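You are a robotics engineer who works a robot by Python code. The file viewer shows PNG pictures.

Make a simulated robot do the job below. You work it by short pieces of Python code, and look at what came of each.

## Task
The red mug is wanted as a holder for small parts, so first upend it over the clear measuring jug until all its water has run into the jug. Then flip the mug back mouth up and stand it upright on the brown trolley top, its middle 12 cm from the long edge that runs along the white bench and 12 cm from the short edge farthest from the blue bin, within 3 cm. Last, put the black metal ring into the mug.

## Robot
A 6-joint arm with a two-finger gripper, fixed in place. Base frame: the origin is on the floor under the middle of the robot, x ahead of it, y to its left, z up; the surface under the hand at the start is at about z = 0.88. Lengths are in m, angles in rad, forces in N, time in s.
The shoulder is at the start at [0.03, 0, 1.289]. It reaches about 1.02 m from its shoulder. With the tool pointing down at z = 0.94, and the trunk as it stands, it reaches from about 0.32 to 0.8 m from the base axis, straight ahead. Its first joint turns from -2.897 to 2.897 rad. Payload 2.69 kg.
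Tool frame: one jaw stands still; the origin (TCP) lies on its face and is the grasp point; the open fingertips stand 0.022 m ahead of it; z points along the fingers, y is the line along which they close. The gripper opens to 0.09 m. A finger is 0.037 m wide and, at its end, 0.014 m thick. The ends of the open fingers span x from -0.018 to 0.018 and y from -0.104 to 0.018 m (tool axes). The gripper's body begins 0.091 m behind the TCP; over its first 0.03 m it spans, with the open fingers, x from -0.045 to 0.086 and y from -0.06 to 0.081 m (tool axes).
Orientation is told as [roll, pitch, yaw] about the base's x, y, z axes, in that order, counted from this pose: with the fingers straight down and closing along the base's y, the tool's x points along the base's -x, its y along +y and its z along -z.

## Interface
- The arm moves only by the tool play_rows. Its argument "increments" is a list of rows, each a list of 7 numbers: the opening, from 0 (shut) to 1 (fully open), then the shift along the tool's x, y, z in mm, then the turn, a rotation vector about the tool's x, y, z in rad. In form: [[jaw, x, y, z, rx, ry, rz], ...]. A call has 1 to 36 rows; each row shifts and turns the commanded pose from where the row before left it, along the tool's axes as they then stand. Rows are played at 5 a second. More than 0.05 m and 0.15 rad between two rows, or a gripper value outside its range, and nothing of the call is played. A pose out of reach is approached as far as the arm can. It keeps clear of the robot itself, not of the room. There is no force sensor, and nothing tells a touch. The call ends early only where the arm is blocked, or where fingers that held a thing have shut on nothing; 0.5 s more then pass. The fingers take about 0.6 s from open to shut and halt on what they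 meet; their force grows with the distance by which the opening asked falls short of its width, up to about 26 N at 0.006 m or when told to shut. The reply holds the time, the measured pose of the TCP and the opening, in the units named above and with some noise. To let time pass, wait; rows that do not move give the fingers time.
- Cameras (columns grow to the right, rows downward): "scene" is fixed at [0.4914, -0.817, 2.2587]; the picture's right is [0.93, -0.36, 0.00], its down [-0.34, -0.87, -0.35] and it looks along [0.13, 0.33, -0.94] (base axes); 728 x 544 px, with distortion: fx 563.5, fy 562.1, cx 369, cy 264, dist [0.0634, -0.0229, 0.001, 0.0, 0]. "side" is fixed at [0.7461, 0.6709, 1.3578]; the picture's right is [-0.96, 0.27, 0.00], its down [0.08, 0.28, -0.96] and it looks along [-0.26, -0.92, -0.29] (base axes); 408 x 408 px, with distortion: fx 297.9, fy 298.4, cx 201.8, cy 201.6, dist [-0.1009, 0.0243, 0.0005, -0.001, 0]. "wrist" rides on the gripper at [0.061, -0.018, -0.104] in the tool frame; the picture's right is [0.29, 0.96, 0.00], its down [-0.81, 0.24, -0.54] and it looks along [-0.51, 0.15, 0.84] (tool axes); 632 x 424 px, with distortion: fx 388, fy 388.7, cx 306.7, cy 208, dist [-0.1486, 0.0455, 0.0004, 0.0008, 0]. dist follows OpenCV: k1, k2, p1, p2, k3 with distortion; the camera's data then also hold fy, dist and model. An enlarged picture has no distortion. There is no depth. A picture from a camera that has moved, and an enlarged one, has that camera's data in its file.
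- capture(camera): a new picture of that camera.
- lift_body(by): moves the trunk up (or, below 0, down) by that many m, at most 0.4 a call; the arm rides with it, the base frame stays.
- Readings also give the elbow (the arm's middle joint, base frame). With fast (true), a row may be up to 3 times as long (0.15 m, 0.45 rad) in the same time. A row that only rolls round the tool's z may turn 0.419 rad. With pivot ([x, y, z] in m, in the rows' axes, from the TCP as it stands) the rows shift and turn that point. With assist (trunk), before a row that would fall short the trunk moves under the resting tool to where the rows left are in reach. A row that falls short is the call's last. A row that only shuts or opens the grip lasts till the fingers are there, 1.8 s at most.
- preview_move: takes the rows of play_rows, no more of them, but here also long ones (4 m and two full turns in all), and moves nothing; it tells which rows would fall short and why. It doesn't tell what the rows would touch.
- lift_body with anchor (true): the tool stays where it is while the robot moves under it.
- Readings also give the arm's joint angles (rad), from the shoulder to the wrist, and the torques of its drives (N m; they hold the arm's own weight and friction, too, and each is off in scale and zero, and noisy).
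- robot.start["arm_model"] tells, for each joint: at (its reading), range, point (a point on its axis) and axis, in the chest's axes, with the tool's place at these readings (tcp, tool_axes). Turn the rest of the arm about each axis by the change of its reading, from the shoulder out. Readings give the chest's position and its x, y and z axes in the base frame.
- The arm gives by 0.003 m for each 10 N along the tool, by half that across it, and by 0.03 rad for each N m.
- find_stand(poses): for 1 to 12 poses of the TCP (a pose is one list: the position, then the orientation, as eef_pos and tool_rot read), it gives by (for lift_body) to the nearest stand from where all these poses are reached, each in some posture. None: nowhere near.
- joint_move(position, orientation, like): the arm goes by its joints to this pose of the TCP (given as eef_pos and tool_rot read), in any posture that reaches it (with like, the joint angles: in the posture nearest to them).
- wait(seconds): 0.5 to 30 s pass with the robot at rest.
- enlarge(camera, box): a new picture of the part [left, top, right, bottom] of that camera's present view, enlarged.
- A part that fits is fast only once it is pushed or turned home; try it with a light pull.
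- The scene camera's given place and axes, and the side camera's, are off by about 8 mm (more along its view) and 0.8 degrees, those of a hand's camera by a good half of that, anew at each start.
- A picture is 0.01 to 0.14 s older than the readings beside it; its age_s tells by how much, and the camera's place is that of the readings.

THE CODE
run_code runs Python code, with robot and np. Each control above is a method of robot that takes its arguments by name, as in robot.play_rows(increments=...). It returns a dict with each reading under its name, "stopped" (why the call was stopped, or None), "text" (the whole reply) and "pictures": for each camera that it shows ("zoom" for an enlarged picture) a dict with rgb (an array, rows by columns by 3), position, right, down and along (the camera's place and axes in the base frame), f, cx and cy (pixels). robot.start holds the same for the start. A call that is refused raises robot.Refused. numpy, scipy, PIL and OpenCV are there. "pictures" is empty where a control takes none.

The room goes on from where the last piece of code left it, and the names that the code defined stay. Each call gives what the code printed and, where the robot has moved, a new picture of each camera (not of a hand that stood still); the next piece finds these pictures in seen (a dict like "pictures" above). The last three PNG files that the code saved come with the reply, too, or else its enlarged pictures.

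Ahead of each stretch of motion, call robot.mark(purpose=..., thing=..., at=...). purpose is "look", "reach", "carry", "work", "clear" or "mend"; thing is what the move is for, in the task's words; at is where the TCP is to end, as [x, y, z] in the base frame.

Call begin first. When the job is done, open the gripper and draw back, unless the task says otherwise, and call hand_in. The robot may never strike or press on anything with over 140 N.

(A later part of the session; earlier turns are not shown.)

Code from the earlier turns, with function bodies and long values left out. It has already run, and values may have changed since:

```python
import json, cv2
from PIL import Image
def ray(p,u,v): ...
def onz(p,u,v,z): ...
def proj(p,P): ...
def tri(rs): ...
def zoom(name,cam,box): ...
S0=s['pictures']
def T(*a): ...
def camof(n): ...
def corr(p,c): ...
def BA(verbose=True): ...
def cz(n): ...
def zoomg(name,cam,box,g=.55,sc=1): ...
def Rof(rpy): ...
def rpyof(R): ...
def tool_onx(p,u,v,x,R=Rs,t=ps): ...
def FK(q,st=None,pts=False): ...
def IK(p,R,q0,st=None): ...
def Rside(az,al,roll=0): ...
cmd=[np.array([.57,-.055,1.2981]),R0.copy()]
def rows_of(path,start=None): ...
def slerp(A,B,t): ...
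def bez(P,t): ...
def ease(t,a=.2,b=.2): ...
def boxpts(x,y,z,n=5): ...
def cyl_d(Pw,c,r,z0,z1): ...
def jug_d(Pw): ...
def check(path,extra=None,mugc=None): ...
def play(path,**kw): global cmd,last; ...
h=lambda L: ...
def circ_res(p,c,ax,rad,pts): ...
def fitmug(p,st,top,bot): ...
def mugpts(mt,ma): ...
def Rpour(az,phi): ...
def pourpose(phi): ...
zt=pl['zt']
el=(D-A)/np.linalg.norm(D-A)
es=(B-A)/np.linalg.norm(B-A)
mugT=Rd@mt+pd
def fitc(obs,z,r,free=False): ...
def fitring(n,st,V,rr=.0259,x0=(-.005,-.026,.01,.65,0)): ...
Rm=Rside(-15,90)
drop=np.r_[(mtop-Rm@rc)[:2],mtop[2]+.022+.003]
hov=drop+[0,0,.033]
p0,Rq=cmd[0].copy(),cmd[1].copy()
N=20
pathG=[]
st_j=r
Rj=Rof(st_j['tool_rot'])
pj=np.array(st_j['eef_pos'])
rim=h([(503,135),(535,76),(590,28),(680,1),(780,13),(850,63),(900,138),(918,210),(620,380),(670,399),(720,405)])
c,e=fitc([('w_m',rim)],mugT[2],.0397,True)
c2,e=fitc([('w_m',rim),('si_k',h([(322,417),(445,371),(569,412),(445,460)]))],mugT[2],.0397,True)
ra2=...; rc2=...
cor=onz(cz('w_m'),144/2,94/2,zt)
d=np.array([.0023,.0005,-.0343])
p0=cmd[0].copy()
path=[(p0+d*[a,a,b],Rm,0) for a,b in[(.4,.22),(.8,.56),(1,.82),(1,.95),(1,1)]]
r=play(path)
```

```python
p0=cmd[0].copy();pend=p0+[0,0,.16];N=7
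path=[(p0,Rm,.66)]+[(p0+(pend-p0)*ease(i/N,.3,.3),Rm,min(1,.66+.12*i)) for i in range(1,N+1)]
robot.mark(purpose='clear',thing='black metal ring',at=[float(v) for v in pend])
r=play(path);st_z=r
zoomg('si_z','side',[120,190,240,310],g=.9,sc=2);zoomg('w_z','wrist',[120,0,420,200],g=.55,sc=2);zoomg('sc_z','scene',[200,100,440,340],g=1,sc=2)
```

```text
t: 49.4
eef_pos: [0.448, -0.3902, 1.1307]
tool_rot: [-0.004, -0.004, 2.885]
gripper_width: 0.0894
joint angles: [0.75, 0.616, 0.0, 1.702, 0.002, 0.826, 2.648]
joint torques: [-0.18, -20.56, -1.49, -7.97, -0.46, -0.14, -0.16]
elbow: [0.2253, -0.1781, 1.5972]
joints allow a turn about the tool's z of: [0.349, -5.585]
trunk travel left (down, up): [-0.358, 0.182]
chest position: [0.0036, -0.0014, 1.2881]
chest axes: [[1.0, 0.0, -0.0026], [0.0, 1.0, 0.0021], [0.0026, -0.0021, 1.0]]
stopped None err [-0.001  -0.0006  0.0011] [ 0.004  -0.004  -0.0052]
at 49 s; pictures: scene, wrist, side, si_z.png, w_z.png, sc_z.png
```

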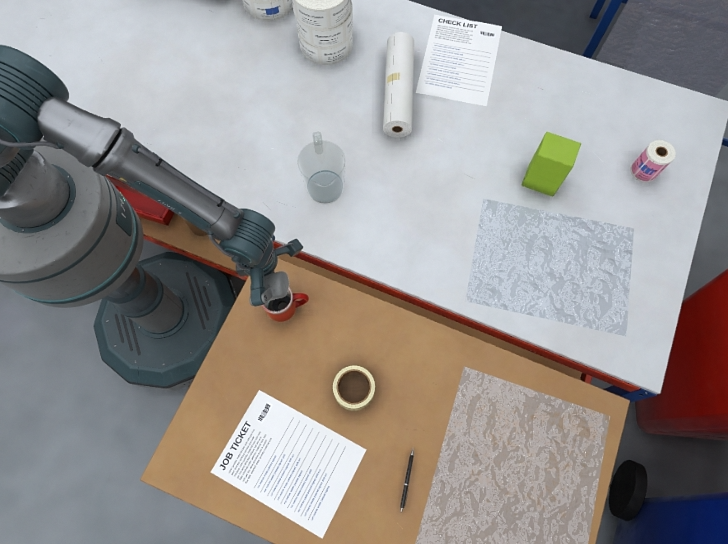

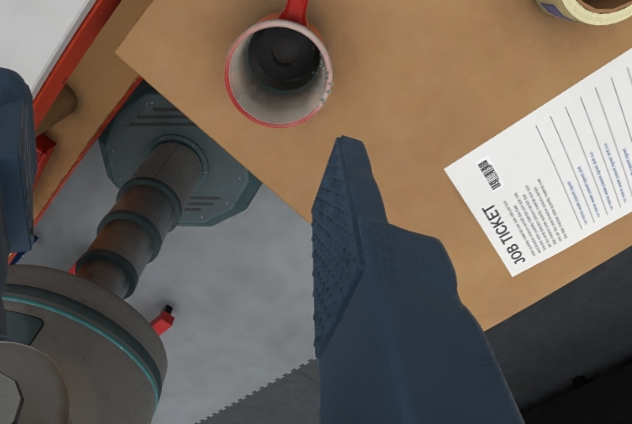

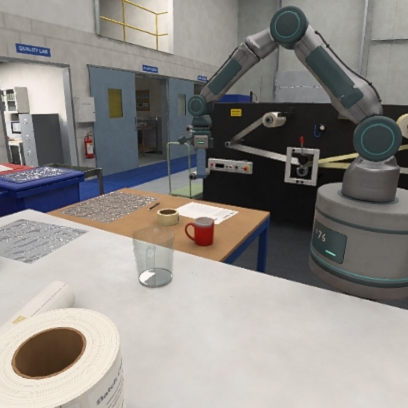

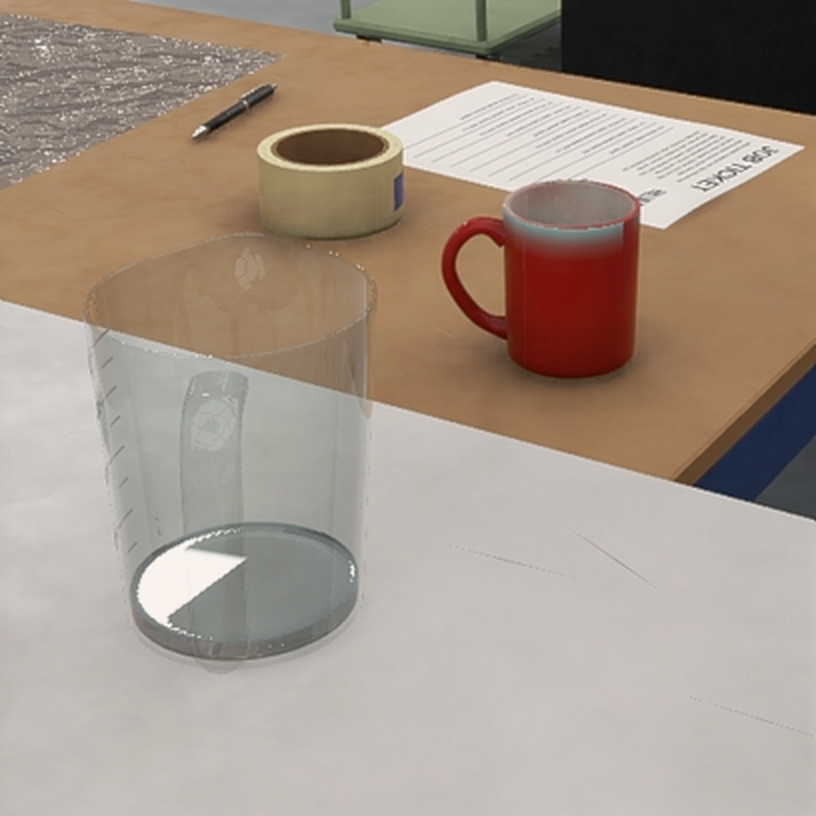

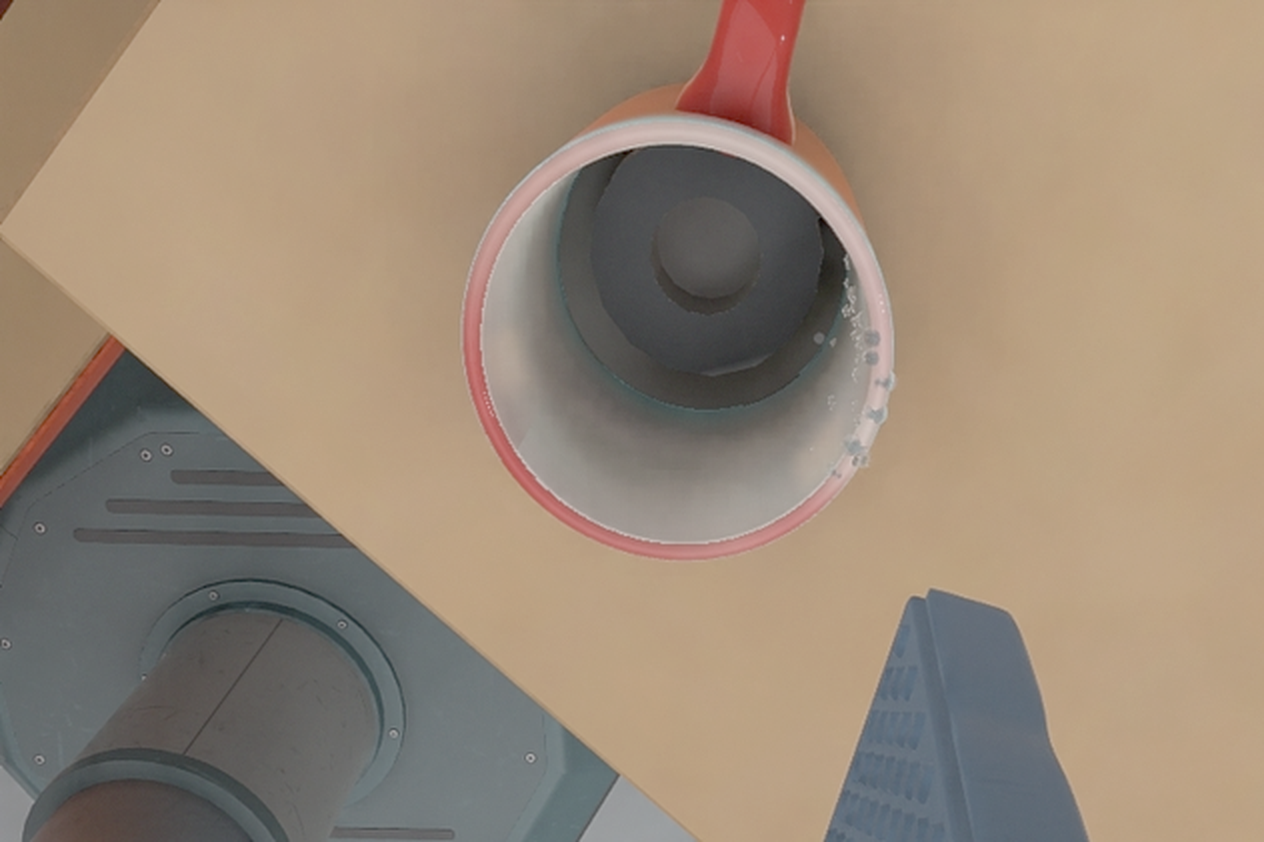

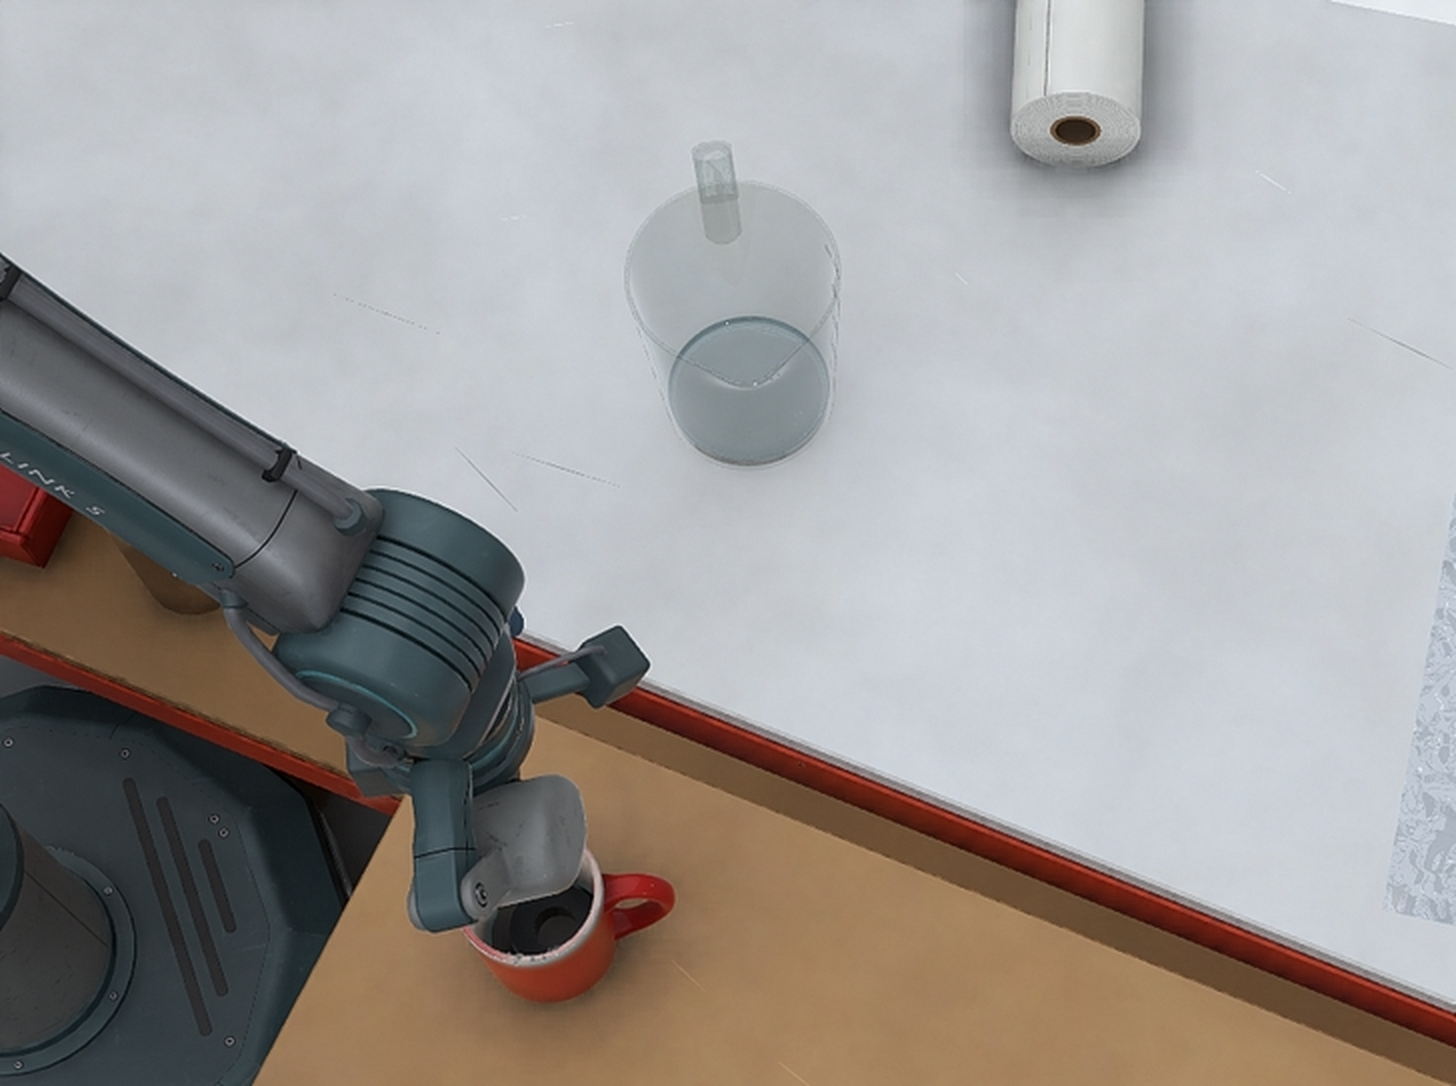

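```python
c,e=fitc([('w_z',h([(462,330),(500,207),(580,136),(670,113),(790,149),(870,243),(894,340),(830,507),(690,560),(560,517),(490,435)]))],mugT[2],.0397,True)
w=cz('w_z');a=onz(w,0,236/2,zt);b=onz(w,700/2,841/2,zt);a2=onz(w,0,222/2,zt);d=onz(w,160/2,0,zt)
def dist(p,a,b):
    t=(b-a)[:2];t/=np.linalg.norm(t);v=(p-a)[:2];return abs(t[0]*v[1]-t[1]*v[0])
print(c,e,'to short edge',dist(c,a,b),'to long edge',dist(c,a2,d))
a=cv2.GaussianBlur(S0['scene']['rgb'],(5,5),0).astype(float);b=cv2.GaussianBlur(seen['scene']['rgb'],(5,5),0).astype(float)
Image.fromarray(np.clip(np.abs(a-b*a.mean()/b.mean())*5,0,255).astype('uint8')).save('diff.png')
```

```text
[ 0.444  -0.3619  0.9467] 1.2151506669520513 to short edge 0.11774985080624577 to long edge 0.1196277718221398
at 49 s; pictures: diff.png
```

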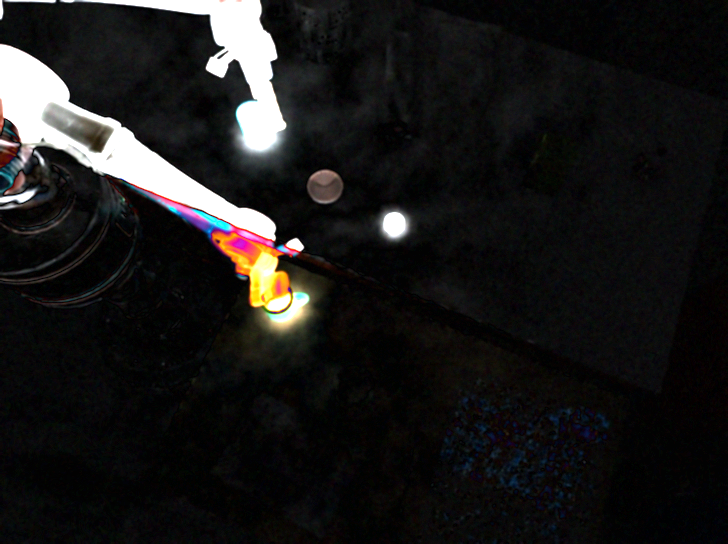

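Request:
hand_in()

```text
Handed in.
```

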